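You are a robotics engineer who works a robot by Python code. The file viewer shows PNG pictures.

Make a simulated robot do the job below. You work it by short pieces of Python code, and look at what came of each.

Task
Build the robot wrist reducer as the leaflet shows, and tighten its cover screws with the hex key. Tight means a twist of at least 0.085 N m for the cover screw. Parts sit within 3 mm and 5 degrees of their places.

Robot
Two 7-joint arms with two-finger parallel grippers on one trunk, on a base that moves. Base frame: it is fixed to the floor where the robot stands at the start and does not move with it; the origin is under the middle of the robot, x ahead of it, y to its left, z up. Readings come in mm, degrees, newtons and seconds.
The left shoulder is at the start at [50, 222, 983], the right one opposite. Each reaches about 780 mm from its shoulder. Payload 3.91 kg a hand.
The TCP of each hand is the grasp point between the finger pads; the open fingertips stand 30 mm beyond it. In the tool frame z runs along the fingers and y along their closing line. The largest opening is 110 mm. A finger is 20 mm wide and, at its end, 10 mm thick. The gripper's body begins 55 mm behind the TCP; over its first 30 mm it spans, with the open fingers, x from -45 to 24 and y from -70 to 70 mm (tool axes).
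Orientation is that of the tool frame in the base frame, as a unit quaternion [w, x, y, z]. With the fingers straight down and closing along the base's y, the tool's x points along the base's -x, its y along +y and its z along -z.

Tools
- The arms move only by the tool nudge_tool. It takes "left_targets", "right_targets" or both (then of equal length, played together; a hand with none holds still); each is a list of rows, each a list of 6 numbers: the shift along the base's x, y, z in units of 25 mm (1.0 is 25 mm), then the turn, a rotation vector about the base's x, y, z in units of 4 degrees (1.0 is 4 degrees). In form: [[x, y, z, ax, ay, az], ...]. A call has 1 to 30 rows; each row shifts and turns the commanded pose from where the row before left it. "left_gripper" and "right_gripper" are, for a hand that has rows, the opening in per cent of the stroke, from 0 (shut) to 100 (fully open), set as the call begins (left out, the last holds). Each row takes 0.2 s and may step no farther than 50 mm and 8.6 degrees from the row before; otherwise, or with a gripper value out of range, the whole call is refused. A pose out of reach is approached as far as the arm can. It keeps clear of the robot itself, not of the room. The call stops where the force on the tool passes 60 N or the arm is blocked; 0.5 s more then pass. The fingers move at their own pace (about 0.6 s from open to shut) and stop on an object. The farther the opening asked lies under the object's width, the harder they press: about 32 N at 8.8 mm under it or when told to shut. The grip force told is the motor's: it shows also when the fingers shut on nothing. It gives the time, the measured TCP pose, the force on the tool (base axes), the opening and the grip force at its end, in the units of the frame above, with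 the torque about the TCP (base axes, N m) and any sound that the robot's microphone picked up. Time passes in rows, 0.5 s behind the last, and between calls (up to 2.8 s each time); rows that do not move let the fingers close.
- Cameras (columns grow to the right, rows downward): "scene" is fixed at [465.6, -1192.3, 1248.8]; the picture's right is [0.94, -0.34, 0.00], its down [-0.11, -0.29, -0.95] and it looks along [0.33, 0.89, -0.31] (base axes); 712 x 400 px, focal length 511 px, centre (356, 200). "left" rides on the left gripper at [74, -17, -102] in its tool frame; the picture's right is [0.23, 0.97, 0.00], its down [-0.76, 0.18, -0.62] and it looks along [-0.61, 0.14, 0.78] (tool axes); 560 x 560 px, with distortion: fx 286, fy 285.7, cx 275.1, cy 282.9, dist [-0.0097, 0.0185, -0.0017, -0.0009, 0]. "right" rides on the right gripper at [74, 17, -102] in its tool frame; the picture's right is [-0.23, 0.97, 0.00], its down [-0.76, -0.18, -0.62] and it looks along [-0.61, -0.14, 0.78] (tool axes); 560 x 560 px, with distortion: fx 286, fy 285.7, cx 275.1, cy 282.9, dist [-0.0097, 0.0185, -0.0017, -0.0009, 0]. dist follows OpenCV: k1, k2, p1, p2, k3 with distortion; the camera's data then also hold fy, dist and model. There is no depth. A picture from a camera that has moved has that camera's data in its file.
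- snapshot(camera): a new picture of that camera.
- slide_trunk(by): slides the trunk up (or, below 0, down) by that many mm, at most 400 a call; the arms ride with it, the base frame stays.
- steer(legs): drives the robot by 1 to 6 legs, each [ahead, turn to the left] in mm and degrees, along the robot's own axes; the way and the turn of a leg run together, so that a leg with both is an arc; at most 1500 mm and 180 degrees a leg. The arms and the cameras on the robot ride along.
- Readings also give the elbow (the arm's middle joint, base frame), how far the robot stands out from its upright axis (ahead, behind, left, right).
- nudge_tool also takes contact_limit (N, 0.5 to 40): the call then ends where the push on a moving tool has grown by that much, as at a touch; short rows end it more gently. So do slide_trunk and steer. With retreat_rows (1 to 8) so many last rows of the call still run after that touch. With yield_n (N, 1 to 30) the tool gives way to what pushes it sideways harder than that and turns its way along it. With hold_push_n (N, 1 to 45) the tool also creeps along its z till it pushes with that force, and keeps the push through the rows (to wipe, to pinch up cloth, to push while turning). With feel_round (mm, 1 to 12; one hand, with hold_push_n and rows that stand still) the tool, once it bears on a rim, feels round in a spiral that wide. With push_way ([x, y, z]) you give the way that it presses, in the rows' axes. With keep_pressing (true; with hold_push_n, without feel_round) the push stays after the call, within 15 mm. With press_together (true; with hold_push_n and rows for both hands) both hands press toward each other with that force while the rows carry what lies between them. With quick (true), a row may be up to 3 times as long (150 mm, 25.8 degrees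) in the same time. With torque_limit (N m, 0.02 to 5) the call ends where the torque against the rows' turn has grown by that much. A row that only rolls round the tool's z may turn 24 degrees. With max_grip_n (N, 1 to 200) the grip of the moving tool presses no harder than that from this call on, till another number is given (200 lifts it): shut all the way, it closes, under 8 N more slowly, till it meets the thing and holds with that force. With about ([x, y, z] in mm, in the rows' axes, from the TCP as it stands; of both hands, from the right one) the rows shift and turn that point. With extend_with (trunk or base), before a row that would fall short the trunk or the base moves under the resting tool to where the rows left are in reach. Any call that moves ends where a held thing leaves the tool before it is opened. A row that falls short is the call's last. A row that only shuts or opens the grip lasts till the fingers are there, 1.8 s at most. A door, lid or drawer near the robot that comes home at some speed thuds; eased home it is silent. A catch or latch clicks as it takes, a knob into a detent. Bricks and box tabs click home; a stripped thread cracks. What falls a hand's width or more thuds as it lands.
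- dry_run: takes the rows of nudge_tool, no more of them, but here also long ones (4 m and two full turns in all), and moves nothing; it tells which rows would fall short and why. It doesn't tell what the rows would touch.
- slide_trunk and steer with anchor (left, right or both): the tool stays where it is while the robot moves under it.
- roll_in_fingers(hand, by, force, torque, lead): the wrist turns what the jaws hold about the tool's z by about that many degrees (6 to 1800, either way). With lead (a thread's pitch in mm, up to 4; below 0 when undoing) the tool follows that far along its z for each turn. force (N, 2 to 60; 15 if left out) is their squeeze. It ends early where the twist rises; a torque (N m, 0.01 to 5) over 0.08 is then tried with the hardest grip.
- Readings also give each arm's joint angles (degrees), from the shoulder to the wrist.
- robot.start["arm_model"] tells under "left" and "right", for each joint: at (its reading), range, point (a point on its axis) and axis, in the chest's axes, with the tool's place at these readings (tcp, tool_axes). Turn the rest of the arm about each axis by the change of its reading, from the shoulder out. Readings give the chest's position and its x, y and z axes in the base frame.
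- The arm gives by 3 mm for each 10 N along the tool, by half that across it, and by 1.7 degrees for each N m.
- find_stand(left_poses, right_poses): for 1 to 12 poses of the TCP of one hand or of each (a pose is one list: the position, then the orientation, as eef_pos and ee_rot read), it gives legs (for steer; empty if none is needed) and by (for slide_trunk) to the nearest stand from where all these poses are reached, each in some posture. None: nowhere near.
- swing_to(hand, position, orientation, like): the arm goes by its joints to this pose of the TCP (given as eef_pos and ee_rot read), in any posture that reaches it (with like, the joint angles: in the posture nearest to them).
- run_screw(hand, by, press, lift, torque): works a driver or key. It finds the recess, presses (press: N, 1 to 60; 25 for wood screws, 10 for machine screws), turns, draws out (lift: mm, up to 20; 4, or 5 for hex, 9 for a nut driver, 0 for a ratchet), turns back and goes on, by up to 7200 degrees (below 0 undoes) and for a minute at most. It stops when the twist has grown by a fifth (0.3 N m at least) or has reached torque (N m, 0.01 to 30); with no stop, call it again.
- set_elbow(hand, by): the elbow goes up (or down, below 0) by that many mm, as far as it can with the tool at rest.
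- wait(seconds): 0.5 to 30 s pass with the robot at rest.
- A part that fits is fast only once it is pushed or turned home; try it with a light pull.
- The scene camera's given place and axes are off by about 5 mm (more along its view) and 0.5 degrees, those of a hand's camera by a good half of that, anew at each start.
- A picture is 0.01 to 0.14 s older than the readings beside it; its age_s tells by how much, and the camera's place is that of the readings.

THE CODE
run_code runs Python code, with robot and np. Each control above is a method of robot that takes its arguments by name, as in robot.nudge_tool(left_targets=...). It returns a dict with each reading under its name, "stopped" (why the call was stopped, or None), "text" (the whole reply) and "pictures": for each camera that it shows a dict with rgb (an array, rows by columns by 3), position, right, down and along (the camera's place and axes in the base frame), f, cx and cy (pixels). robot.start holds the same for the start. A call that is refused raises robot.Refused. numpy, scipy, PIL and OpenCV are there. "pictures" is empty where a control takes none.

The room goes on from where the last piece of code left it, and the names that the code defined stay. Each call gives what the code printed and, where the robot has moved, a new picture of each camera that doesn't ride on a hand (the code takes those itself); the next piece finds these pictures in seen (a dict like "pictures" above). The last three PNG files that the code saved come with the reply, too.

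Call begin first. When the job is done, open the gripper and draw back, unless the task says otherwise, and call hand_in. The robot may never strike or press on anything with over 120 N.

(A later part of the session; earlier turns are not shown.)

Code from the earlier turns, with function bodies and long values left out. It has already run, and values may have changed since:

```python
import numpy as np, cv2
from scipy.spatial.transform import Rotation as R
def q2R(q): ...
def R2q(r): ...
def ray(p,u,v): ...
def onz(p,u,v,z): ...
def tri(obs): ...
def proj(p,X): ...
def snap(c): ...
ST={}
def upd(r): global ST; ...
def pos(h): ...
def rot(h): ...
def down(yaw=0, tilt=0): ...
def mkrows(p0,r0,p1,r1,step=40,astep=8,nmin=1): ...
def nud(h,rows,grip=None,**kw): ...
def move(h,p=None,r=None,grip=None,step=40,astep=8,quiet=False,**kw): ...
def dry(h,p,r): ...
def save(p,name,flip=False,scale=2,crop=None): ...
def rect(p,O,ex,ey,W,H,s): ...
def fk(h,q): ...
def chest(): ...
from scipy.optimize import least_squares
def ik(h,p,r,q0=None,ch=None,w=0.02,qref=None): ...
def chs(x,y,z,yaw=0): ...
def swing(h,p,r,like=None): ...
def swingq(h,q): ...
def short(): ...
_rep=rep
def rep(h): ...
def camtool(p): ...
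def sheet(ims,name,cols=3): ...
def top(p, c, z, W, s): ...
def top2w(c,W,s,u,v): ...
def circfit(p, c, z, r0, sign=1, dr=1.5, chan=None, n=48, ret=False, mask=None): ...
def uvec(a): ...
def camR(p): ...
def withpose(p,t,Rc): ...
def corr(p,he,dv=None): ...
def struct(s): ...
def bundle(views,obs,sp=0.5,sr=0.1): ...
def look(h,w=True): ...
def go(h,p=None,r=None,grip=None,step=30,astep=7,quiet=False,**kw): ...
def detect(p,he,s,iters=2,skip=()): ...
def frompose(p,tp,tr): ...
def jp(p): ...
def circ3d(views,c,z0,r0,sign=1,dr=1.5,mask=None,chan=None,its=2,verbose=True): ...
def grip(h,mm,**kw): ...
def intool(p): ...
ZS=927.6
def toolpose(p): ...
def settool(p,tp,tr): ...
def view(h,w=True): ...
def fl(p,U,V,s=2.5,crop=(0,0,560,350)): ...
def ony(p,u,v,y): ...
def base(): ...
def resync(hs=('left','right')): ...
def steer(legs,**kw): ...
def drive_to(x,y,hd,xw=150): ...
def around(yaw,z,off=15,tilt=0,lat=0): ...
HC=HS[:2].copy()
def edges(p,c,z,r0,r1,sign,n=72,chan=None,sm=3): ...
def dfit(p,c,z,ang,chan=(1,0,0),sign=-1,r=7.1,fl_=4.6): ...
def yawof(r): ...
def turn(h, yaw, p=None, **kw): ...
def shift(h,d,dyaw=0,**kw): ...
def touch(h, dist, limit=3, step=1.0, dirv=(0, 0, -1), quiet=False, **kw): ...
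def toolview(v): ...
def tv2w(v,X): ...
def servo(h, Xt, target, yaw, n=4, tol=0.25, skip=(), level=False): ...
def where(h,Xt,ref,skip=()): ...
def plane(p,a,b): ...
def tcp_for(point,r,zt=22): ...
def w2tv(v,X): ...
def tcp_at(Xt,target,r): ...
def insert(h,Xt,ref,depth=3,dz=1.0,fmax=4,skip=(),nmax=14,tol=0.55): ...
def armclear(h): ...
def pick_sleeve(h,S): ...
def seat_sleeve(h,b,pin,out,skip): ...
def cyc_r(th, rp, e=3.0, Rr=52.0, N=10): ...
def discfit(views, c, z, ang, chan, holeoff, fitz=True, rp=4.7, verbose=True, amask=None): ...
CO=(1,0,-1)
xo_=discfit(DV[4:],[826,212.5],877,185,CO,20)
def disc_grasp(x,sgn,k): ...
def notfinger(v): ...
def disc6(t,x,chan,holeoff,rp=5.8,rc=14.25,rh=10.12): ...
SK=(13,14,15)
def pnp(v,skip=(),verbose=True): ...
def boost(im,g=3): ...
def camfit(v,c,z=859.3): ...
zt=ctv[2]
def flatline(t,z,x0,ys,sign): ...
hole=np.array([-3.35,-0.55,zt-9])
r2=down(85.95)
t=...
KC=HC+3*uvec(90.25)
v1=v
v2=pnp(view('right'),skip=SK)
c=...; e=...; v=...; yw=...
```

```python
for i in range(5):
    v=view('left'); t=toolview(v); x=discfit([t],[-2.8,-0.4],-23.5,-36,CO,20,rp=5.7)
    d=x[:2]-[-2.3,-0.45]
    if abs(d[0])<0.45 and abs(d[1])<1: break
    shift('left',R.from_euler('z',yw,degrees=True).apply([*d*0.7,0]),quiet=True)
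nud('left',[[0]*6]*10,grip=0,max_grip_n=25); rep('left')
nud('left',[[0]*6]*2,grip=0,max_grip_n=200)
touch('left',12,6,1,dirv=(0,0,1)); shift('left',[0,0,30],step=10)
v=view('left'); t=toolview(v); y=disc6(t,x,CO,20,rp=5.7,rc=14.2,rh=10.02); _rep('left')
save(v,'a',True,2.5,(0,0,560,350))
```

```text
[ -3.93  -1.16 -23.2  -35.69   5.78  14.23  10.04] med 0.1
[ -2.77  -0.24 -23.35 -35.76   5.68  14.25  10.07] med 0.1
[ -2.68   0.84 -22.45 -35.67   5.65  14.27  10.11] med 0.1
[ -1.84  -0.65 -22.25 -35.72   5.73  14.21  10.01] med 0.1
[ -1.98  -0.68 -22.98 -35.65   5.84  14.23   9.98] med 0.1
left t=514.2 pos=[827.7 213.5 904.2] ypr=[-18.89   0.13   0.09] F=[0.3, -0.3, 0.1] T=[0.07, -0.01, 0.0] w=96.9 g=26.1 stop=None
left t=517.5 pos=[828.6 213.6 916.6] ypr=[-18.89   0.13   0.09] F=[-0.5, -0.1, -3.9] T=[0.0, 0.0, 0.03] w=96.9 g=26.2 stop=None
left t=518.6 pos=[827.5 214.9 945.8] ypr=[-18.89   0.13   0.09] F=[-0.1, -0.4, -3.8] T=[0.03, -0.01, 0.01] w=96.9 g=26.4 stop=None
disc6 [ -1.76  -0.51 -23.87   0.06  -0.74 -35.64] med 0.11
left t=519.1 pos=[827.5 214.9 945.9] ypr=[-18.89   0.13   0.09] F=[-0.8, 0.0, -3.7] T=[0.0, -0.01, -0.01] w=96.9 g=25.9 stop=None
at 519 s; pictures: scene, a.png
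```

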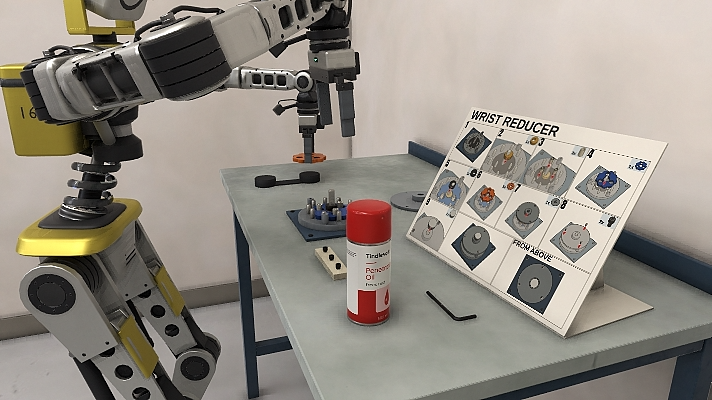

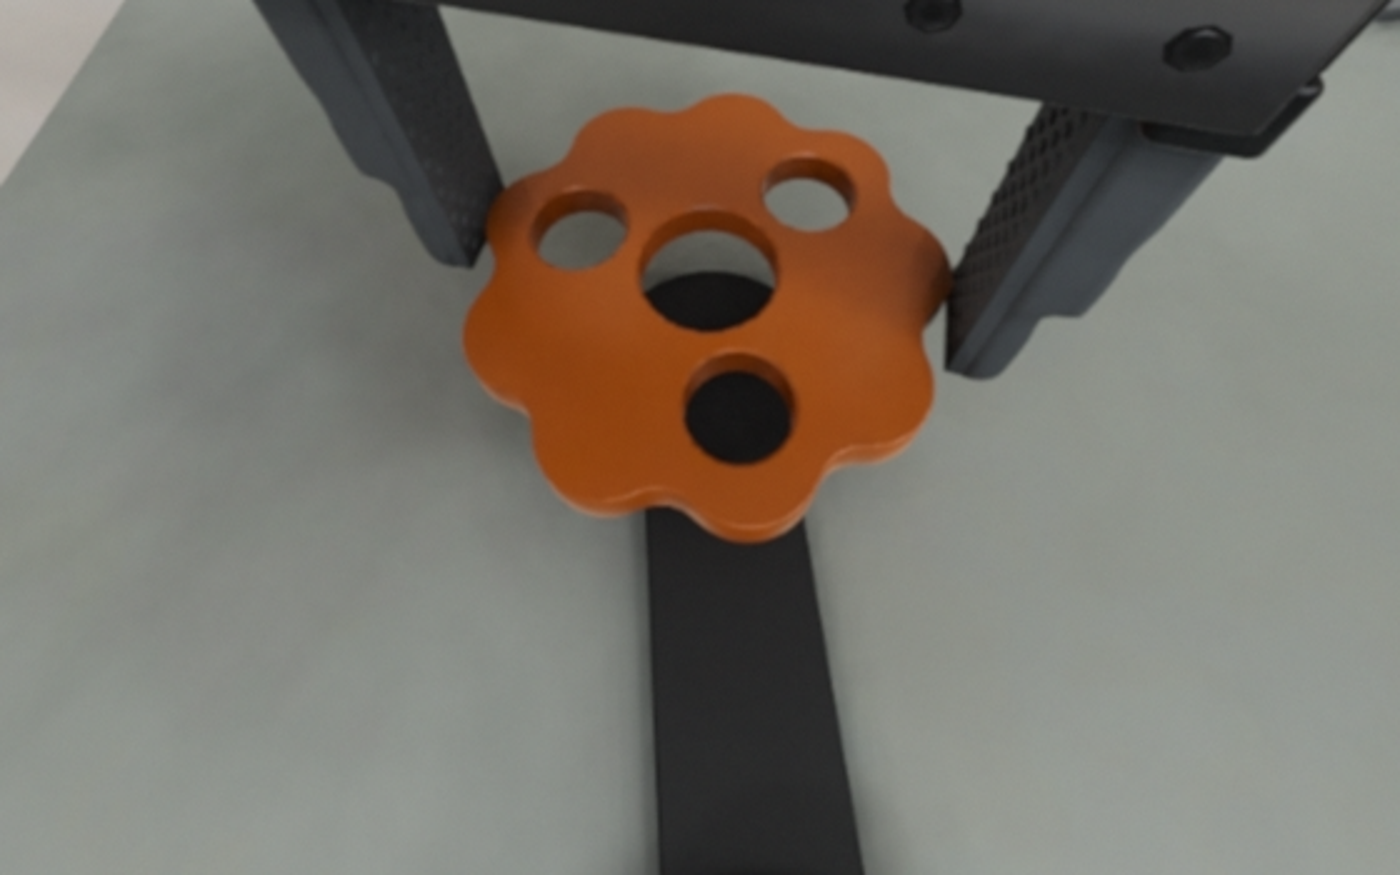

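```python
Xd=np.array([-1.8,-0.5,-32.9]); yw=-89.85+35.64; r2=down(yw)
go('left',[820,150,990],step=20); go('left',tcp_at(Xd,[*KC,950],r2),r2,step=20,astep=4)
v=servo('left',Xd,[*KC,935],yw,n=2,tol=0.8,skip=SK)
y=disc6(toolview(v),x,CO,20,rp=5.7,rc=14.2,rh=10.02)
t=touch('left',35,4,1.5)
if not t: print(insert('left',Xd,[*KC,890.8],depth=3,skip=SK,fmax=1,tol=0.7,nmax=22))
v=view('left'); save(v,'a',True,3,(80,20,480,330))
```

```text
left t=520.3 pos=[823.  147.5 988.6] ypr=[-18.89   0.13   0.09] F=[0.4, 0.7, -4.4] T=[-0.01, 0.0, 0.0] w=96.9 g=26.1 stop=None
left t=523.8 pos=[ 785.3 -146.6  979.9] ypr=[-54.    0.2  -0.1] F=[0.0, 0.3, -3.7] T=[-0.01, 0.01, -0.01] w=96.9 g=25.7 stop=None
  err [ -1.27   1.59 -13.35] -0.05 tilt [-0.14  0.16]
  err [0.93 0.8  0.07] -0.04 tilt [-0.13  0.21]
  err [-0.17 -0.87 -1.29] -0.04 tilt [-0.2   0.19]
disc6 [ -1.87  -0.56 -23.66   0.09  -0.58 -35.68] med 0.1
left t=532.1 pos=[ 783.4 -143.   931.9] ypr=[-54.     0.26  -0.  ] F=[0.3, 0.2, -3.7] T=[0.04, 0.01, 0.0] w=96.9 g=25.6 stop=None
  at [0.35 1.12 9.63] yaw -54.1 cmd [ 782.45 -142.22  934.62] F [0.3, 0.2, -3.7] T [0.04, 0.01, 0.0] ch [ 320.5  -70.9 1171.2]
  at [ 0.17 -0.13  9.54] yaw -54.15 cmd [ 782.21 -143.01  933.62] F [0.3, -0.2, -3.7] T [-0.02, 0.01, -0.02] ch [ 320.5  -71.  1171.2]
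  at [0.49 0.04 8.16] yaw -54.14 cmd [ 782.09 -142.92  932.62] F [-0.7, 0.1, -4.0] T [0.03, 0.0, -0.01] ch [ 320.6  -70.9 1171.2]
  at [ 0.44 -0.06  8.05] yaw -54.19 cmd [ 781.75 -142.95  931.62] F [0.7, 0.8, -3.6] T [0.01, 0.02, -0.03] ch [ 320.5  -71.  1171.2]
  at [-0.7  -1.01  6.69] yaw -54.15 cmd [ 781.44 -142.91  930.62] F [-0.8, -0.4, -4.0] T [0.03, 0.03, 0.03] ch [ 320.5  -71.  1171.2]
  at [-0.34  0.28  6.17] yaw -54.14 cmd [ 781.93 -142.2   929.62] F [0.2, 0.4, -3.7] T [0.0, -0.07, 0.01] ch [ 320.5  -71.  1171.2]
  at [-0.75  0.64  5.34] yaw -54.13 cmd [ 782.17 -142.4   928.62] F [-0.7, 0.7, -4.2] T [0.0, -0.01, -0.01] ch [ 320.5  -71.  1171.2]
  at [0.59 0.44 3.53] yaw -54.17 cmd [ 782.69 -142.85  927.62] F [1.0, -0.6, -4.1] T [0.02, 0.02, 0.01] ch [ 320.6  -71.  1171.2]
  at [ 0.25 -0.74  3.28] yaw -54.19 cmd [ 782.28 -143.15  926.62] F [0.5, -0.4, -4.0] T [0.0, -0.03, 0.05] ch [ 320.6  -71.  1171.2]
  at [-0.45 -0.4   2.58] yaw -54.11 cmd [ 782.1  -142.63  925.62] F [-0.5, 0.1, -4.3] T [0.0, 0.02, 0.02] ch [ 320.5  -70.9 1171.2]
  at [0.24 0.23 1.32] yaw -54.16 cmd [ 782.42 -142.36  924.62] F [0.6, 0.1, -4.0] T [-0.04, -0.02, -0.05] ch [ 320.5  -70.9 1171.2]
  at [0.57 0.65 0.67] yaw -54.14 cmd [ 782.24 -142.52  923.62] F [-0.2, 1.6, -3.8] T [-0.01, -0.04, 0.05] ch [ 320.5  -70.9 1171.2]
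  at [-0.24 -0.3  -0.09] yaw -54.1 cmd [ 781.85 -142.97  923.62] F [0.1, -0.8, -3.7] T [-0.03, -0.01, 0.03] ch [ 320.6  -71.  1171.2]
  at [ 0.05  0.1  -0.13] yaw -54.0 cmd [ 782.02 -142.76  922.62] F [1.4, -2.5, -1.0] T [-0.16, 0.09, 0.15] ch [ 320.5  -71.2 1171.2]
  at [ 0.06  0.1  -0.25] yaw -53.97 cmd [ 781.98 -142.83  921.62] F [0.4, -3.1, -1.4] T [-0.09, 0.05, 0.13] ch [ 320.5  -71.2 1171.2]
  at [ 0.02 -0.08 -2.86] yaw -53.9 cmd [ 781.94 -142.9   920.62] F [1.5, -2.4, -3.3] T [-0.04, 0.0, 0.13] ch [ 320.8  -71.2 1171.1]
  at [ 0.2   0.11 -3.79] yaw -53.86 cmd [ 781.93 -142.85  919.62] F [1.7, -3.3, -3.1] T [-0.13, 0.01, 0.18] ch [ 320.6  -71.2 1171.2]
True
at 541 s; pictures: scene, a.png
```

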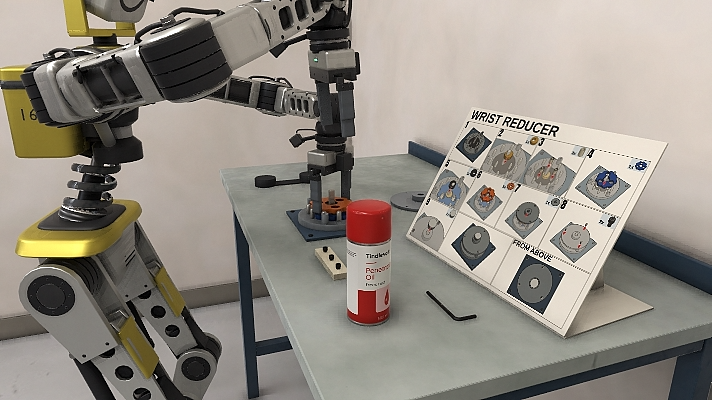

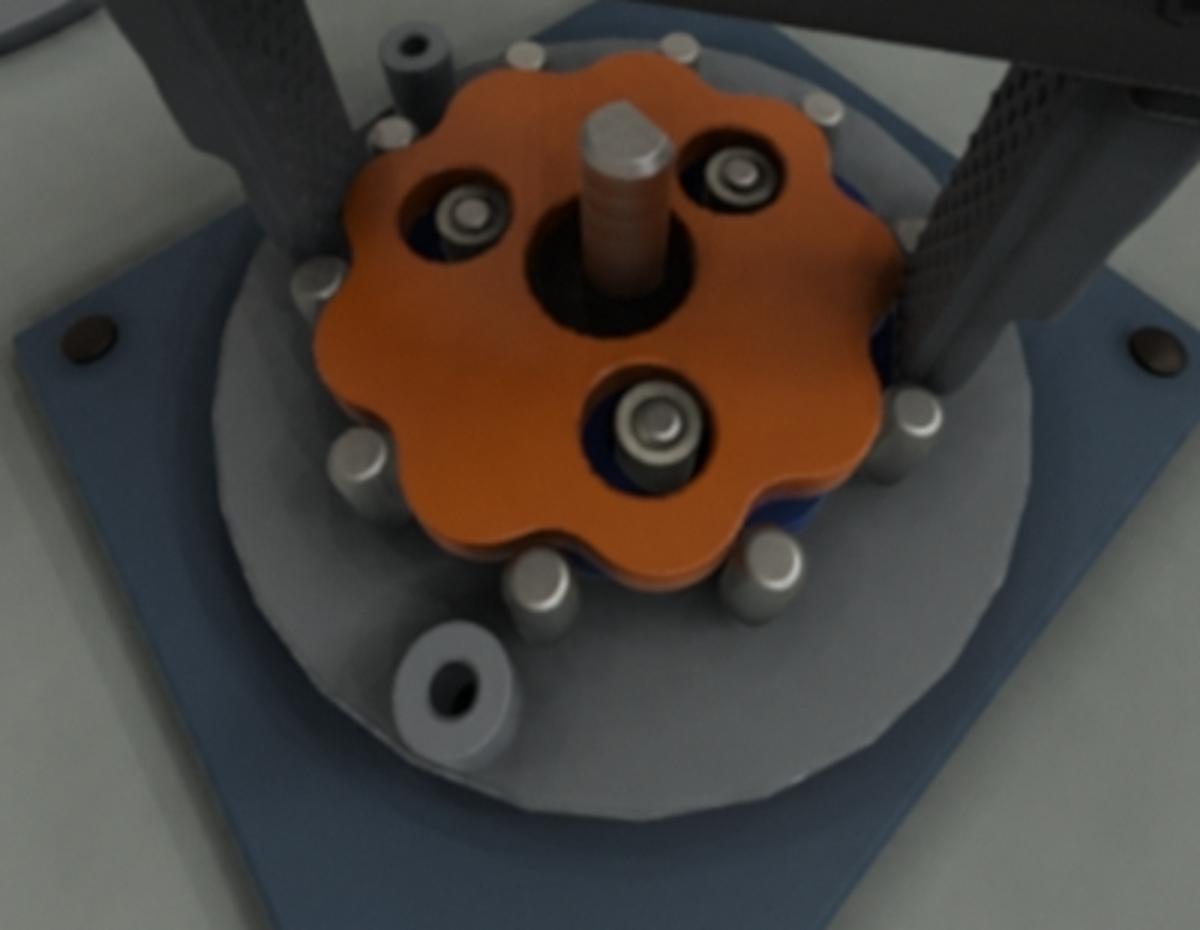

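```python
shift('left',[0.2,-0.4,0],0.25,quiet=True); v,e=where('left',Xd,[*KC,881.8],SK)
t=touch('left',9,7,0.6); v,e=where('left',Xd,[*KC,881.8],SK)
if abs(e[2])<1.5:
    grip('left',105); _rep('left')
    touch('left',25,6,1.5,dirv=(0,0,1)); shift('left',[0,0,60])
    v=pnp(view('left'),skip=SK); discfit([v],KC,890.8,-89.75,CO,20,rp=5.7); print(KC)
save(v,'a',True,3,(80,20,480,330))
```

```text
at [0.15 0.1  4.21] yaw -53.84 cmd [ 782.13 -143.25  919.62] F [0.8, -1.7, -2.9] T [-0.05, 0.0, 0.11] ch [ 320.6  -71.1 1171.2]
left t=544.3 pos=[ 784.4 -144.   914.6] ypr=[-53.75   0.15   0.05] F=[0.4, -0.8, -2.1] T=[-0.05, -0.05, 0.05] w=96.9 g=25.8 stop=stopped in row 11 (left hand): the force on the tool changed by as much as was asked; the commanded pose now lies on the row's line, as far along as the tool got
  at [0.54 0.36 1.03] yaw -53.88 cmd [ 782.13 -143.25  914.6 ] F [0.4, -0.8, -2.1] T [-0.05, -0.05, 0.05] ch [ 320.4  -70.9 1171.1]
left t=545.2 pos=[ 781.  -145.3  913.8] ypr=[-53.75   0.1   -0.05] F=[-1.0, -2.8, 0.7] T=[-0.07, 0.05, 0.08] w=105.3 g=0.7 stop=None
left t=546.6 pos=[ 783.7 -142.5  918.1] ypr=[-53.75   0.15   0.05] F=[0.5, 0.1, 0.6] T=[-0.02, 0.03, 0.03] w=104.9 g=0.0 stop=stopped in row 4 (left hand): the force on the tool changed by as much as was asked; the commanded pose now lies on the row's line, as far along as the tool got
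left t=548.0 pos=[ 783.5 -144.7  979.5] ypr=[-53.75   0.15   0.05] F=[-0.7, -1.2, 0.6] T=[0.01, 0.03, -0.01] w=104.9 g=0.0 stop=None
pnp n 16 d [ 0.01 -0.86  0.14 -0.02  0.01 -0.07] rms 0.15
[ 781.94 -143.28  891.92  -89.55    5.36   14.49   10.1 ] med 0.09
[ 781.34 -143.45]
at 549 s; pictures: scene, a.png
```

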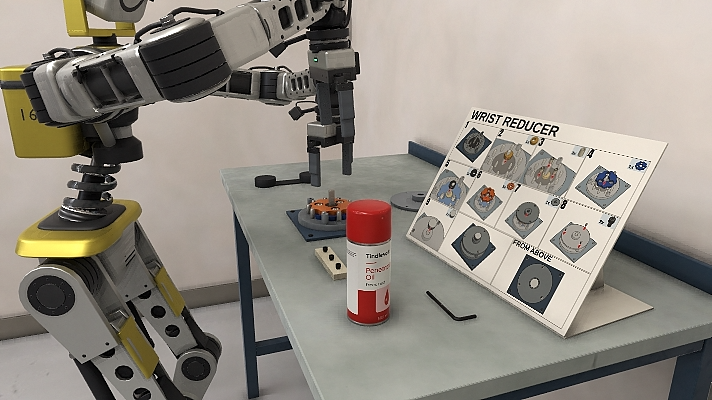

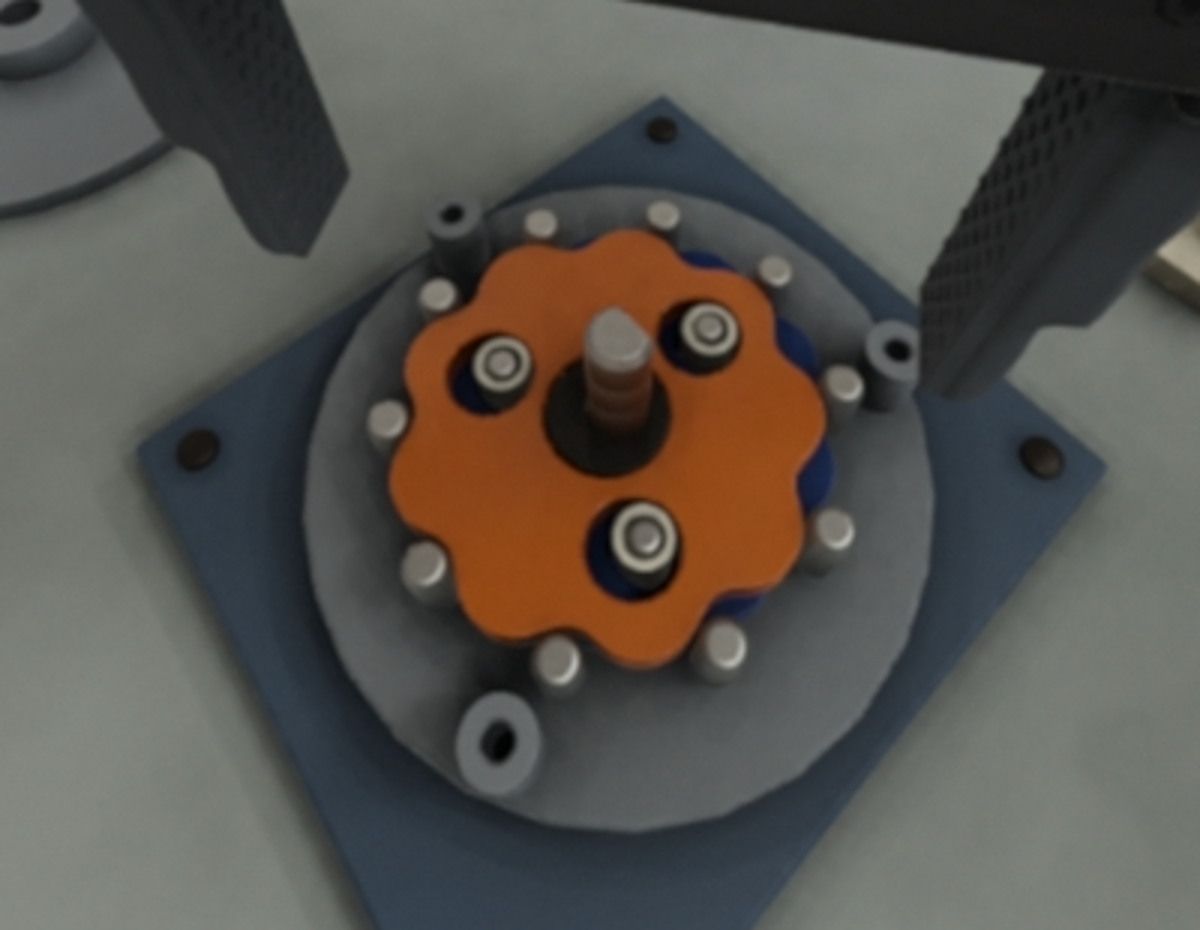

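```python
disc6(v,[*KC,891.5,-89.75],CO,20,rp=5.6,rc=14.3,rh=10.05)
go('left',[860,-60,1040],down(-30),grip=100)
steer([[105,0]])
CO0=np.array([1032,-82.]); WV=[]
for p,yw in [([1030,-82,980],0),([1032,-90,965],-70),([1020,-82,965],-150)]:
    go('left',p,down(yw)); WV.append(view('left')); print(ST['left_joint angles'])
sheet([top(p,CO0,856,180,3) for p in WV],'a')
save(WV[0],'b',True,2.5,(0,0,560,350))
```

```text
disc6 [ 781.63 -143.07  892.75    0.01   -0.27  -89.51] med 0.1
left t=550.0 pos=[ 861.3  -60.3 1038.8] ypr=[-30.13   0.05  -0.25] F=[0.3, 0.3, 0.1] T=[0.01, -0.01, 0.02] w=110.2 g=0.1 stop=None
steer None [425.7 -97.7 -15.1] 1173.7
left t=553.3 pos=[1030.1  -83.7  980.7] ypr=[0.23 0.   0.  ] F=[-0.6, 0.5, -0.1] T=[-0.02, -0.01, 0.04] w=110.2 g=0.1 stop=None
[81.9, 21.7, -73.8, 57.2, 76.6, -97.0, 48.9]
left t=556.5 pos=[1030.7  -90.9  964.7] ypr=[-70.05   0.09  -0.07] F=[0.1, 0.3, 0.4] T=[-0.02, -0.01, 0.01] w=110.2 g=0.1 stop=None
[82.4, 20.7, -77.3, 55.8, 78.5, -94.3, -20.9]
left t=559.7 pos=[1019.4  -82.3  965.6] ypr=[-150.2     0.25   -0.05] F=[0.1, -0.2, 0.2] T=[0.04, -0.03, 0.0] w=110.2 g=0.0 stop=None
[83.3, 24.4, -80.8, 62.0, 81.4, -92.7, -98.0]
at 560 s; pictures: scene, a.png, b.png
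```

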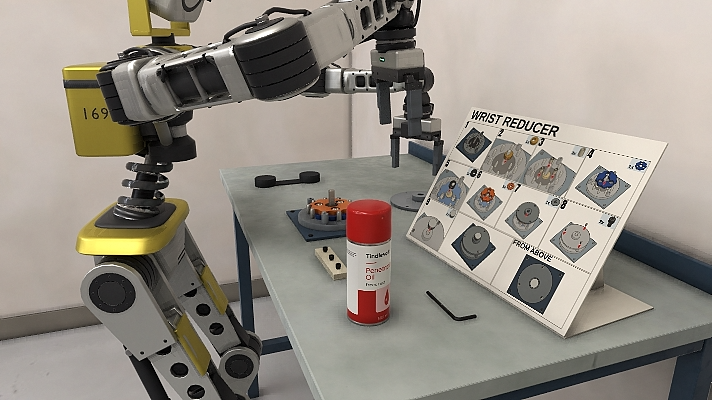

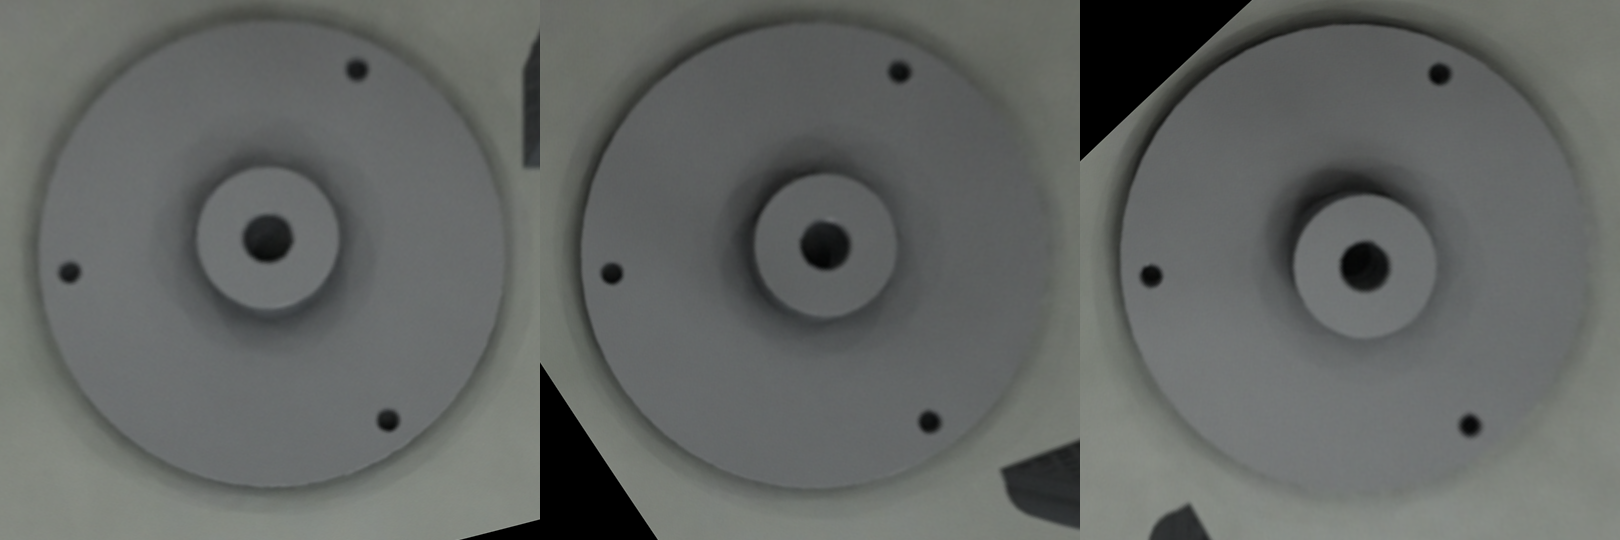

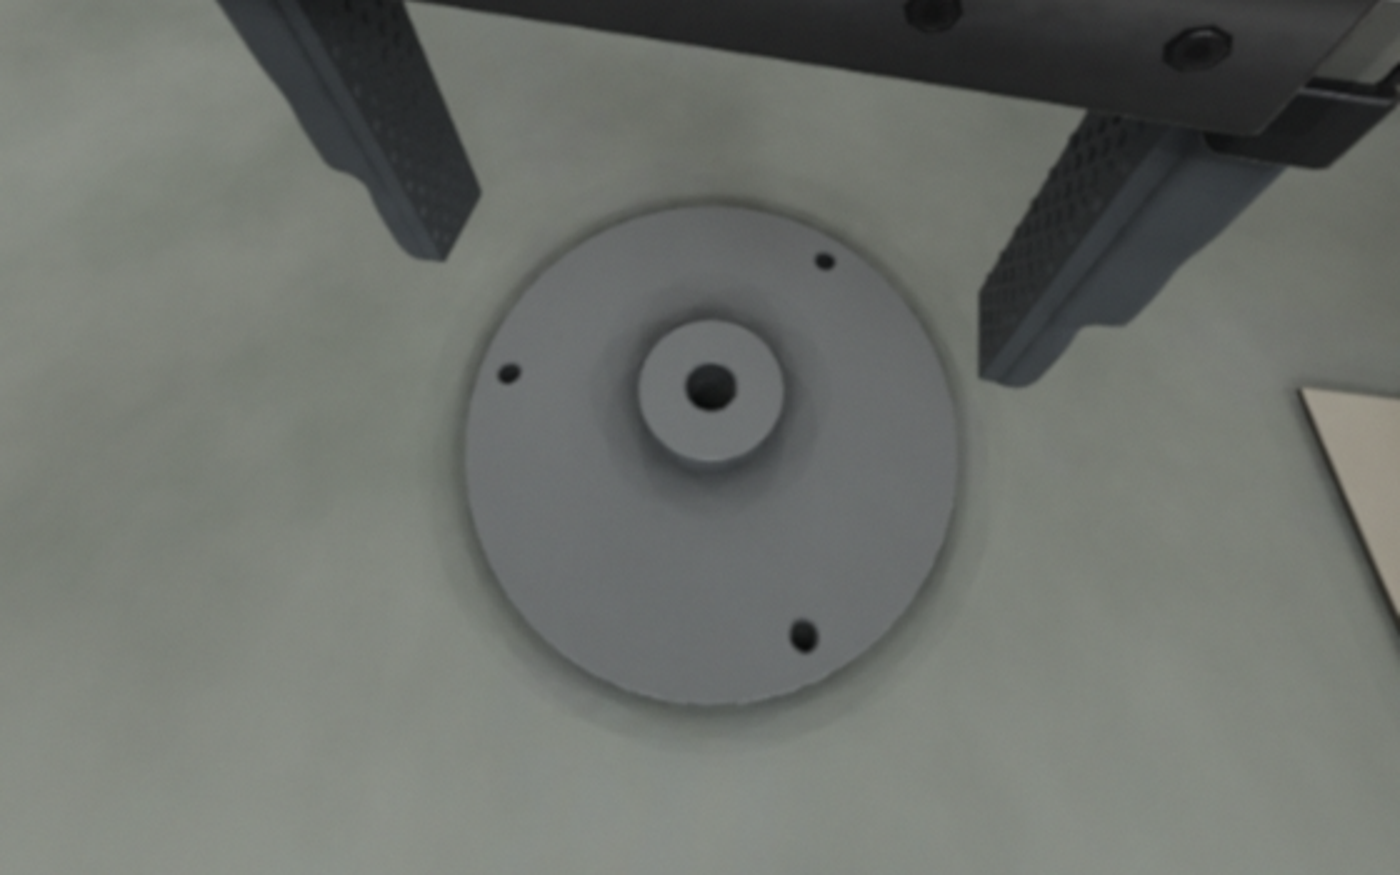

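```python
CH=[]
for u,w in [(357,70),(69,272),(388,420)]:
    X,r=circ3d(WV,top2w(CO0,180,3,u,w),856,3.5,-1,dr=2,its=3); CH.append(X)
CH=np.array(CH); cc=CH.mean(0); print(cc,[(np.linalg.norm(x[:2]-cc[:2]).round(2),np.degrees(np.arctan2(*(x[:2]-cc[:2])[::-1])).round(2)) for x in CH])
X,r=circ3d(WV,cc,872,7.6,-1,dr=2,its=3)
X2,r=circ3d(WV,cc,X[2],22,1,dr=2,its=3)
print([circfit(p,cc,cc[2],76,1,dr=3) for p in WV])
```

```text
[1097.15 -110.87  858.17] r 3.41 n 3 err 0.09
[1030.5   -15.9   858.24] r 3.44 n 3 err 0.04
[ 981.5  -120.83  858.51] r 3.45 n 3 err 0.23
[1036.38  -82.53  858.31] [(np.float64(67.05), np.float64(-25.0)), (np.float64(66.89), np.float64(95.05)), (np.float64(66.92), np.float64(-145.09))]
[1036.33  -82.51  872.09] r 7.52 n 3 err 0.1
[1036.47  -82.5   872.09] r 21.95 n 3 err 0.1
[(array([1036.63,  -82.58]), np.float64(76.76876614289397), 0.0948115916628467), (array([1036.41,  -82.48]), np.float64(76.64348807030197), 0.09663675347937328), (array([1036.69,  -82.41]), np.float64(76.8135336882683), 0.051498585368335625)]
at 560 s; pictures: none, as the robot has not moved
```

```python
def coverfit(t,c,z,ang,verbose=True):
    # plate holes at depth z, hub bore 13.8 above
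    y=np.array([c[0],c[1],z,0,0,ang],float)
    M=np.array([[*(67*uvec(120*k)),0] for k in range(3)]+[[0,0,13.8]])
    def pts(y): return (R.from_euler('xy',y[3:5],degrees=True)*R.from_euler('z',y[5],degrees=True)).apply(M)+y[:3]
    for it in range(2):
        P=pts(y); js=[]; U=[]
        for j in range(4):
            r0=3.43 if j<3 else 7.5; uv=proj(t,P[j])[0]
            if not(10<uv[0]<550 and 10<uv[1]<300): continue
            f=circfit(t,P[j],P[j,2],r0,-1,dr=2.2 if it==0 else 1.2)
            if f is None or abs(f[1]-r0)>0.5 or f[2]>0.2: continue
            js.append(j); U.append(proj(t,[*f[0],P[j,2]])[0])
        s=least_squares(lambda q:np.r_[((proj(t,pts(q)[js])-np.array(U))/0.2).ravel(),q[3:5]/0.3,(q[2]-z)/2],y); y=s.x
    if verbose: print('cover',js,y,np.round(s.fun,1))
    return y
cc=np.array([1036.4,-82.5])
turn('left',-25,[*cc,930],grip=60); go('left',[*cc,905],step=8)
for i in range(3):
    v=view('left'); y=coverfit(v,cc,858.3,-25); e=np.r_[y[:2],890.5 if i else 897]-v['TP']; print(e)
    if i==2: break
    shift('left',e,quiet=True,step=4)
if np.linalg.norm(e[:2])>0.9: shift('left',e*0.7,quiet=True)
nud('left',[[0]*6]*10,grip=0,max_grip_n=20); nud('left',[[0]*6]*3,grip=0,max_grip_n=200); rep('left')
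v=view('left'); t=toolview(v); y=coverfit(t,[0,0],858.3-v['TP'][2],0)
touch('left',10,12,1,dirv=(0,0,1)); shift('left',[0,0,30],step=10)
v=view('left'); t=toolview(v); y=coverfit(t,[0,0],y[2],0)
save(v,'a',True,2.5,(0,0,560,350))
```

```text
left t=564.3 pos=[1034.5  -81.7  929.7] ypr=[-24.96  -0.14  -0.09] F=[-0.5, 0.2, 1.0] T=[-0.01, 0.02, -0.02] w=66.4 g=0.2 stop=None
left t=565.6 pos=[1033.7  -82.3  905.8] ypr=[-25.18   0.11  -0.02] F=[-0.4, -1.2, 0.4] T=[-0.03, 0.01, 0.02] w=66.4 g=0.1 stop=None
cover [1, 2, 3] [1036.48  -81.38  857.82   -0.17    0.05  -25.11] [ 0.3 -0.1  0.2  0.1 -0.5 -0.  -0.6  0.2 -0.2]
[  1.4   -1.24 -10.4 ]
cover [1, 2, 3] [1035.63  -81.58  858.4    -0.15    0.02  -25.05] [ 0.2  0.2 -0.   0.2 -0.2 -0.4 -0.5  0.1  0.1]
[-0.33  0.67 -6.68]
cover [1, 2, 3] [1035.92  -82.32  857.52   -0.22    0.03  -25.1 ] [ 0.3  0.1  0.1  0.2 -0.4 -0.3 -0.7  0.1 -0.4]
[ 0.6   0.03 -0.05]
left t=572.3 pos=[1035.1  -82.7  889.1] ypr=[-25.07   0.     0.  ] F=[0.1, -0.1, 0.1] T=[0.0, -0.01, 0.01] w=43.1 g=31.2 stop=None
cover [1, 2, 3] [  0.62  -0.05 -33.27   0.02  -0.08  -0.01] [ 0.1  0.5 -0.4  0.3  0.4 -0.8  0.1 -0.3 -0.5]
left t=575.1 pos=[1036.1  -81.5  900.2] ypr=[-25.07   0.     0.  ] F=[0.2, -0.9, -4.6] T=[0.0, -0.01, 0.02] w=43.1 g=31.4 stop=None
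left t=576.1 pos=[1036.5  -82.   930.4] ypr=[-25.07   0.     0.  ] F=[-0.2, -1.1, -4.4] T=[-0.01, -0.02, 0.01] w=43.1 g=31.2 stop=None
cover [1, 2, 3] [  0.54  -0.04 -33.38  -0.05  -0.18  -0.13] [ 0.3  1.3 -0.9  0.7  0.7 -2.1 -0.2 -0.6 -0.1]
at 577 s; pictures: scene, a.png
```

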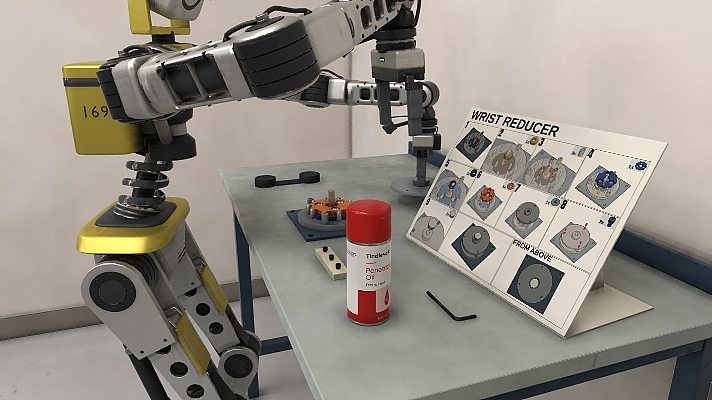

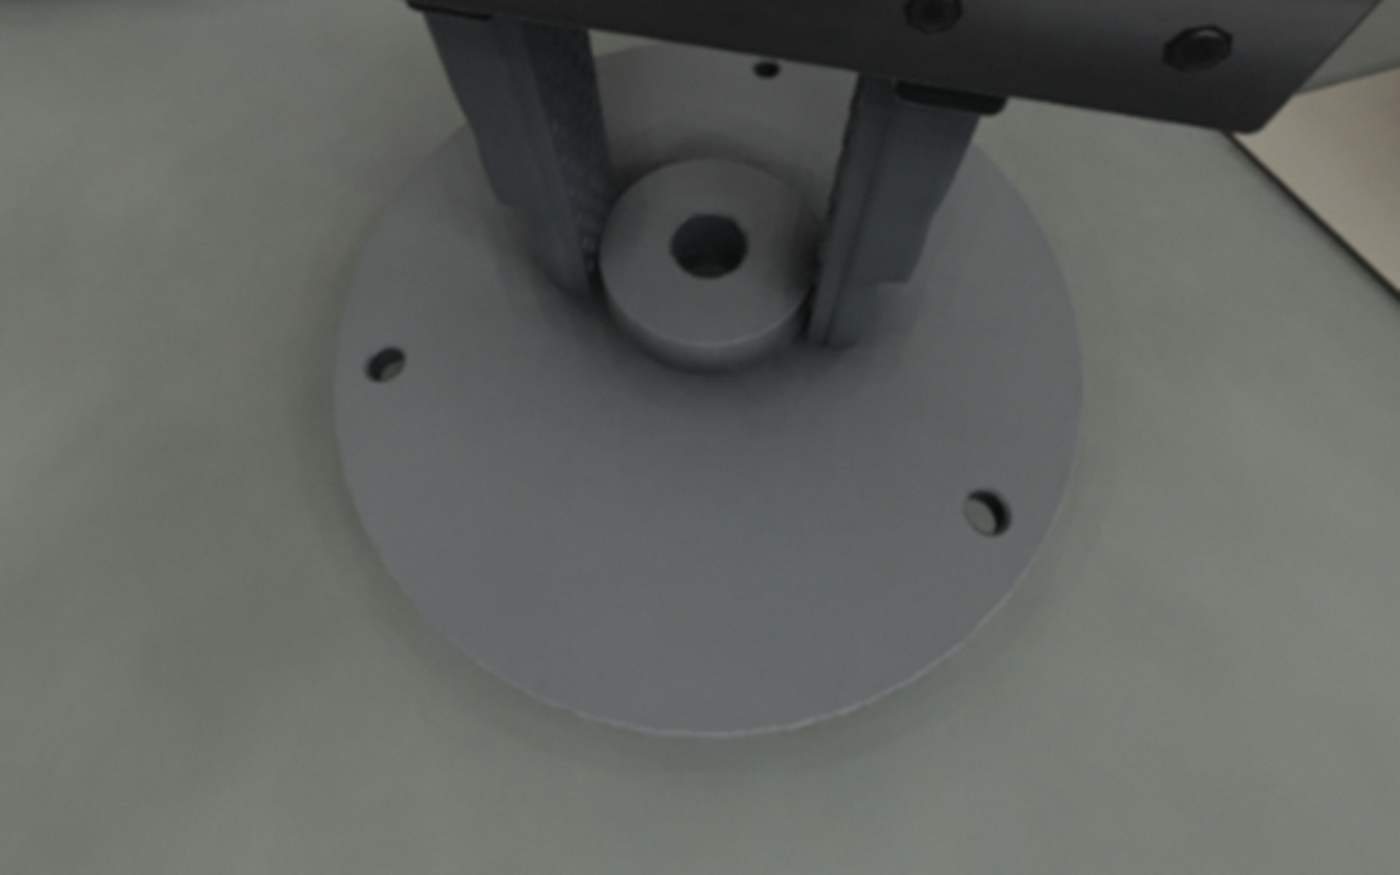

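```python
Xc=np.array([0.6,-0.05,-41.3]); r2=down(0.27); ALL=tuple(range(16))
go('left',[1000,-85,1000],step=20); go('left',tcp_at(Xc,[*HC,958],r2),r2,step=20,astep=4)
v=pnp(view('left'),skip=ALL); print(tv2w(v,Xc)-[*HC,ZS])
v=servo('left',Xc,[*HC,ZS+4],0.27,n=3,tol=0.5,skip=ALL)
v=pnp(v,skip=ALL)
save(v,'a',True,2.5,(0,0,560,350))
```

```text
left t=578.0 pos=[ 997.   -84.9 1000.7] ypr=[-25.18   0.11  -0.02] F=[-0.2, -0.5, -4.3] T=[-0.01, -0.01, -0.02] w=43.1 g=31.5 stop=None
left t=580.8 pos=[ 779.  -144.7  998.9] ypr=[ 0.34 -0.11  0.11] F=[-1.0, -0.1, -5.0] T=[0.03, -0.02, -0.02] w=43.1 g=31.0 stop=None
pnp n 2 d [-0.19 -0.74  0.69 -0.05  0.04 -0.1 ] rms 0.17
[-1.65  1.79 32.18]
  err [  1.58  -1.83 -28.27] 0.08 tilt [-0.01  0.04]
  err [-0.31  0.02  0.58] 0.13 tilt [-0.04  0.09]
pnp n 2 d [ 0.01 -0.04  0.12 -0.    0.   -0.04] rms 0.04
at 584 s; pictures: scene, a.png
```

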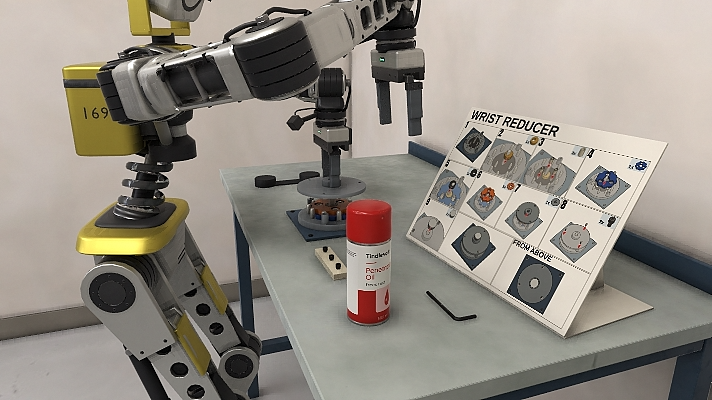

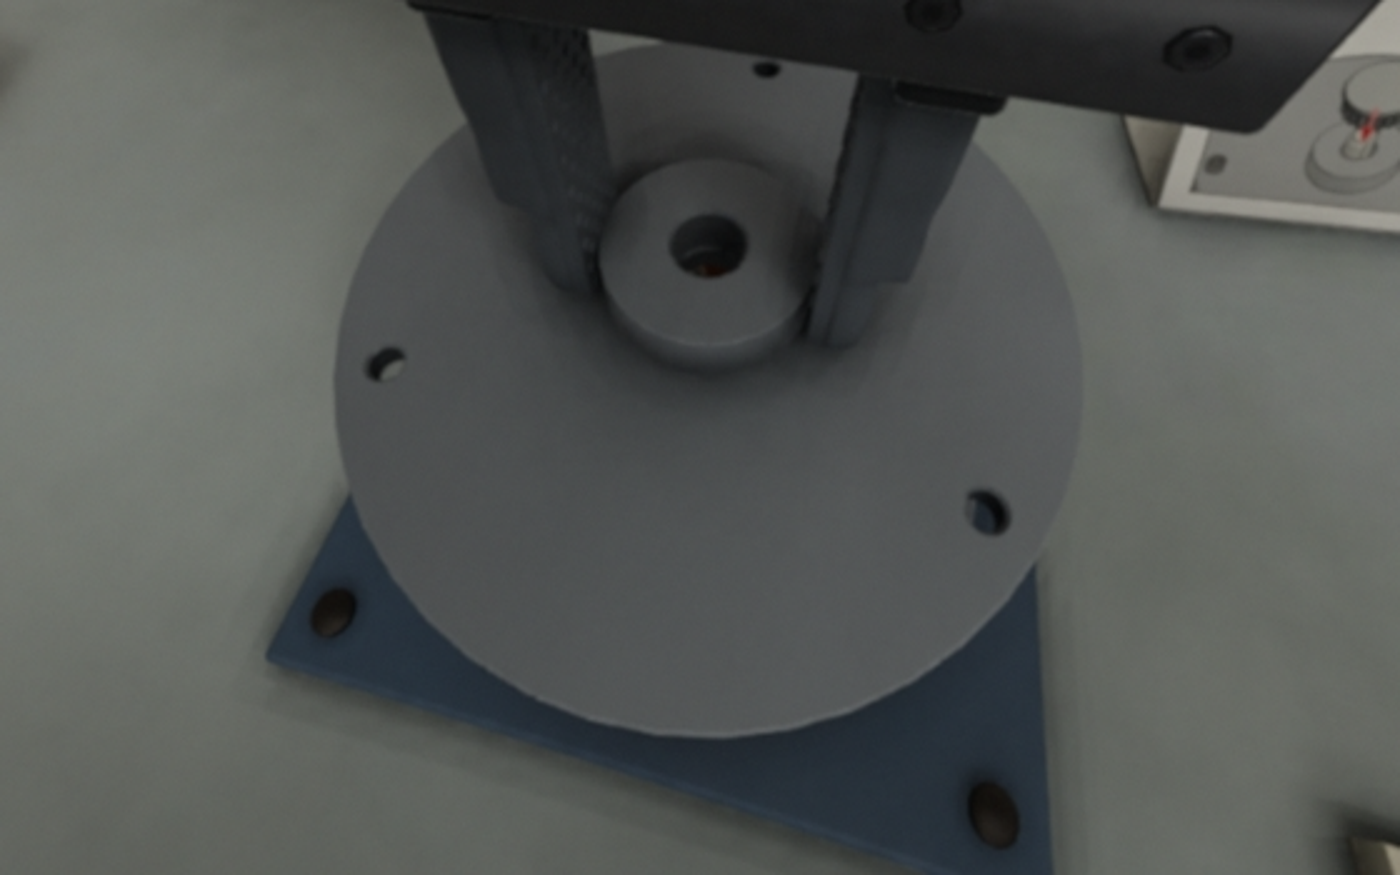

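```python
ok=insert('left',Xc,[*HC,ZS],depth=3.5,skip=ALL,fmax=0,tol=0.8,nmax=16); print(ok)
if ok:
    t=touch('left',14,6,1); v,e=where('left',Xc,[*HC,894.2],ALL)
    if not t: t=touch('left',e[2]-2.5,6,1); v,e=where('left',Xc,[*HC,894.2],ALL)
    y=coverfit(toolview(v),[0.6,0],-33.3,0)
save(v,'a',True,2.5,(0,0,560,350))
```

```text
at [0.3  0.01 3.45] yaw 0.15 cmd [ 782.33 -148.24  971.03] F [-0.1, 0.5, -5.1] T [0.03, 0.06, -0.01] ch [ 423.7  -98.6 1174.4]
  at [ 0.15 -1.    2.97] yaw 0.14 cmd [ 782.13 -148.25  970.03] F [0.4, -0.7, -4.6] T [-0.02, 0.0, 0.07] ch [ 423.7  -98.5 1174.4]
  at [0.02 0.28 2.04] yaw 0.15 cmd [ 782.02 -147.54  969.03] F [0.4, -0.1, -4.1] T [0.03, -0.02, 0.01] ch [ 423.7  -98.6 1174.4]
  at [ 0.61 -0.02  0.43] yaw 0.09 cmd [ 782.01 -147.74  968.03] F [0.4, 0.1, -4.0] T [0.04, -0.01, 0.0] ch [ 423.7  -98.5 1174.4]
  at [-0.    0.36  0.04] yaw 0.16 cmd [ 781.58 -147.72  967.03] F [-0.5, 0.1, -4.7] T [-0.03, 0.0, 0.03] ch [ 423.7  -98.5 1174.4]
  at [-0.17 -0.58 -0.51] yaw 0.15 cmd [ 781.58 -147.97  966.03] F [0.2, 1.1, -4.5] T [0.01, 0.01, 0.0] ch [ 423.7  -98.6 1174.4]
  at [-0.87 -0.21 -2.01] yaw 0.15 cmd [ 781.7  -147.57  965.03] F [0.0, -0.6, -4.4] T [0.02, 0.02, 0.0] ch [ 423.7  -98.5 1174.4]
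  at [ 0.44  0.28 -3.52] yaw 0.12 cmd [ 782.31 -147.42  964.03] F [-0.6, 0.6, -4.6] T [0.0, -0.03, 0.01] ch [ 423.8  -98.6 1174.4]
True
left t=590.6 pos=[ 780.6 -146.5  952. ] ypr=[ 0.23  0.11 -0.11] F=[-0.6, -0.4, -3.9] T=[-0.04, 0.02, -0.02] w=43.1 g=31.4 stop=None
  at [ 0.51  0.23 17.68] yaw 0.09 cmd [ 782.31 -147.42  950.03] F [-0.6, -0.4, -3.9] T [-0.04, 0.02, -0.02] ch [ 423.6  -98.6 1174.4]
left t=594.1 pos=[ 781.6 -146.4  935.5] ypr=[ 0.23  0.   -0.11] F=[-1.3, 0.0, -3.8] T=[0.02, 0.09, -0.03] w=43.1 g=31.2 stop=None
  at [ 0.5  -0.5   1.97] yaw 0.11 cmd [ 782.31 -147.42  934.85] F [-1.3, 0.0, -3.8] T [0.02, 0.09, -0.03] ch [ 425.2  -97.8 1176.8]
cover [1, 2] [  0.6   -0.06 -33.28   0.     0.    -0.08] [-0. -0.  0. -0.  0.  0.  0.]
at 594 s; pictures: scene, a.png
```

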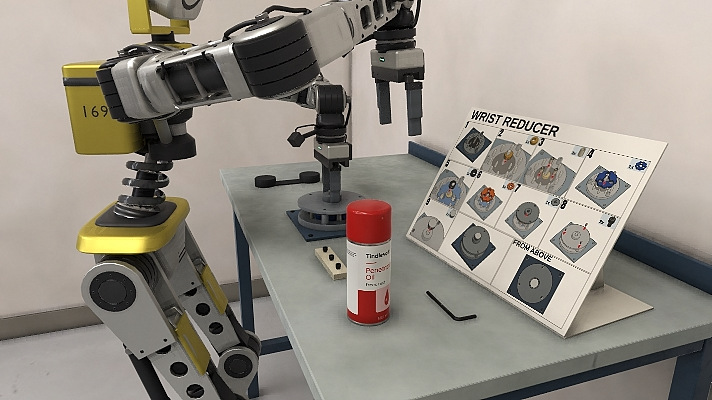

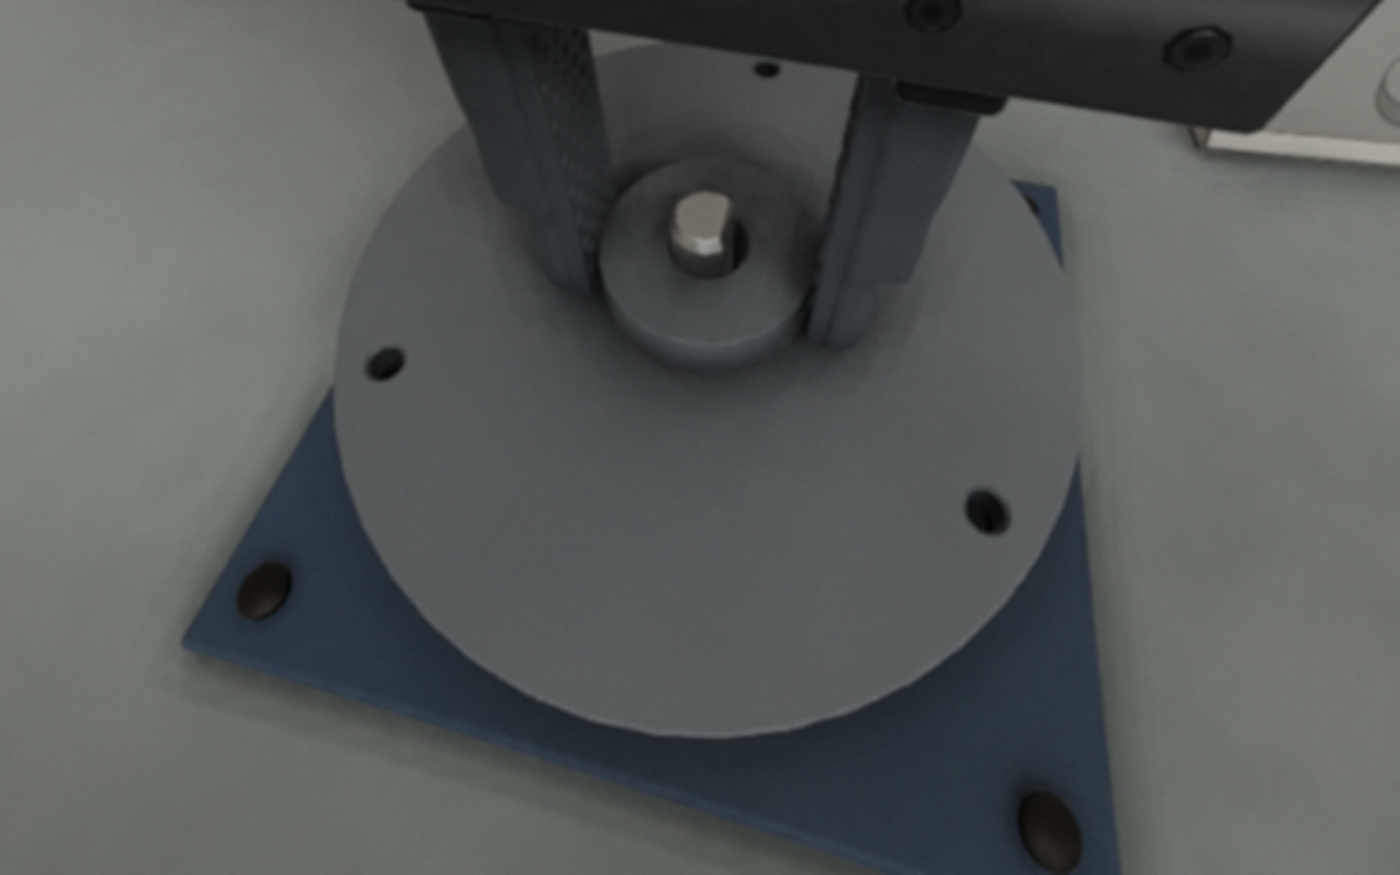

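```python
for i in range(4):
    dy=0.3-yawof(v['TR'])
    if np.linalg.norm(e[:2])<0.35 and abs(dy)<0.1: break
    shift('left',[-e[0]*.6,-e[1]*.6,-(e[2]-1)*0.6],dy*0.8,quiet=True); v,e=where('left',Xc,[*HC,894.2],ALL)
t=touch('left',5,7,0.5); v,e=where('left',Xc,[*HC,894.2],ALL)
```

```text
at [ 0.47 -0.49  1.74] yaw 0.13 cmd [ 782.   -147.12  934.27] F [-1.0, 0.5, -4.7] T [-0.01, 0.01, -0.01] ch [ 425.1  -97.8 1176.8]
  at [-0.17 -0.23  1.26] yaw 0.13 cmd [ 781.72 -146.83  933.83] F [-0.2, -0.6, -4.0] T [0.01, -0.01, -0.03] ch [ 425.3  -97.8 1176.8]
  at [-0.26 -0.02  1.66] yaw 0.65 cmd [ 781.82 -146.69  933.67] F [-0.2, -0.8, -4.3] T [0.02, 0.0, 0.02] ch [ 425.2  -97.9 1176.8]
  at [0.36 0.59 1.46] yaw 0.2 cmd [ 781.98 -146.68  933.27] F [0.0, -0.6, -4.5] T [-0.03, 0.02, -0.02] ch [ 425.2  -97.9 1176.8]
left t=597.9 pos=[ 781.6 -146.5  934.1] ypr=[0.23 0.11 0.  ] F=[-0.7, 0.3, -2.3] T=[-0.11, -0.01, -0.05] w=43.1 g=31.3 stop=stopped in row 8 (left hand): the force on the tool changed by as much as was asked; the commanded pose now lies on the row's line, as far along as the tool got
  at [ 0.08  0.5  -0.05] yaw 0.13 cmd [ 781.98 -146.68  934.1 ] F [-0.7, 0.3, -2.3] T [-0.11, -0.01, -0.05] ch [ 425.1  -97.8 1176.7]
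at 598 s; pictures: scene
```

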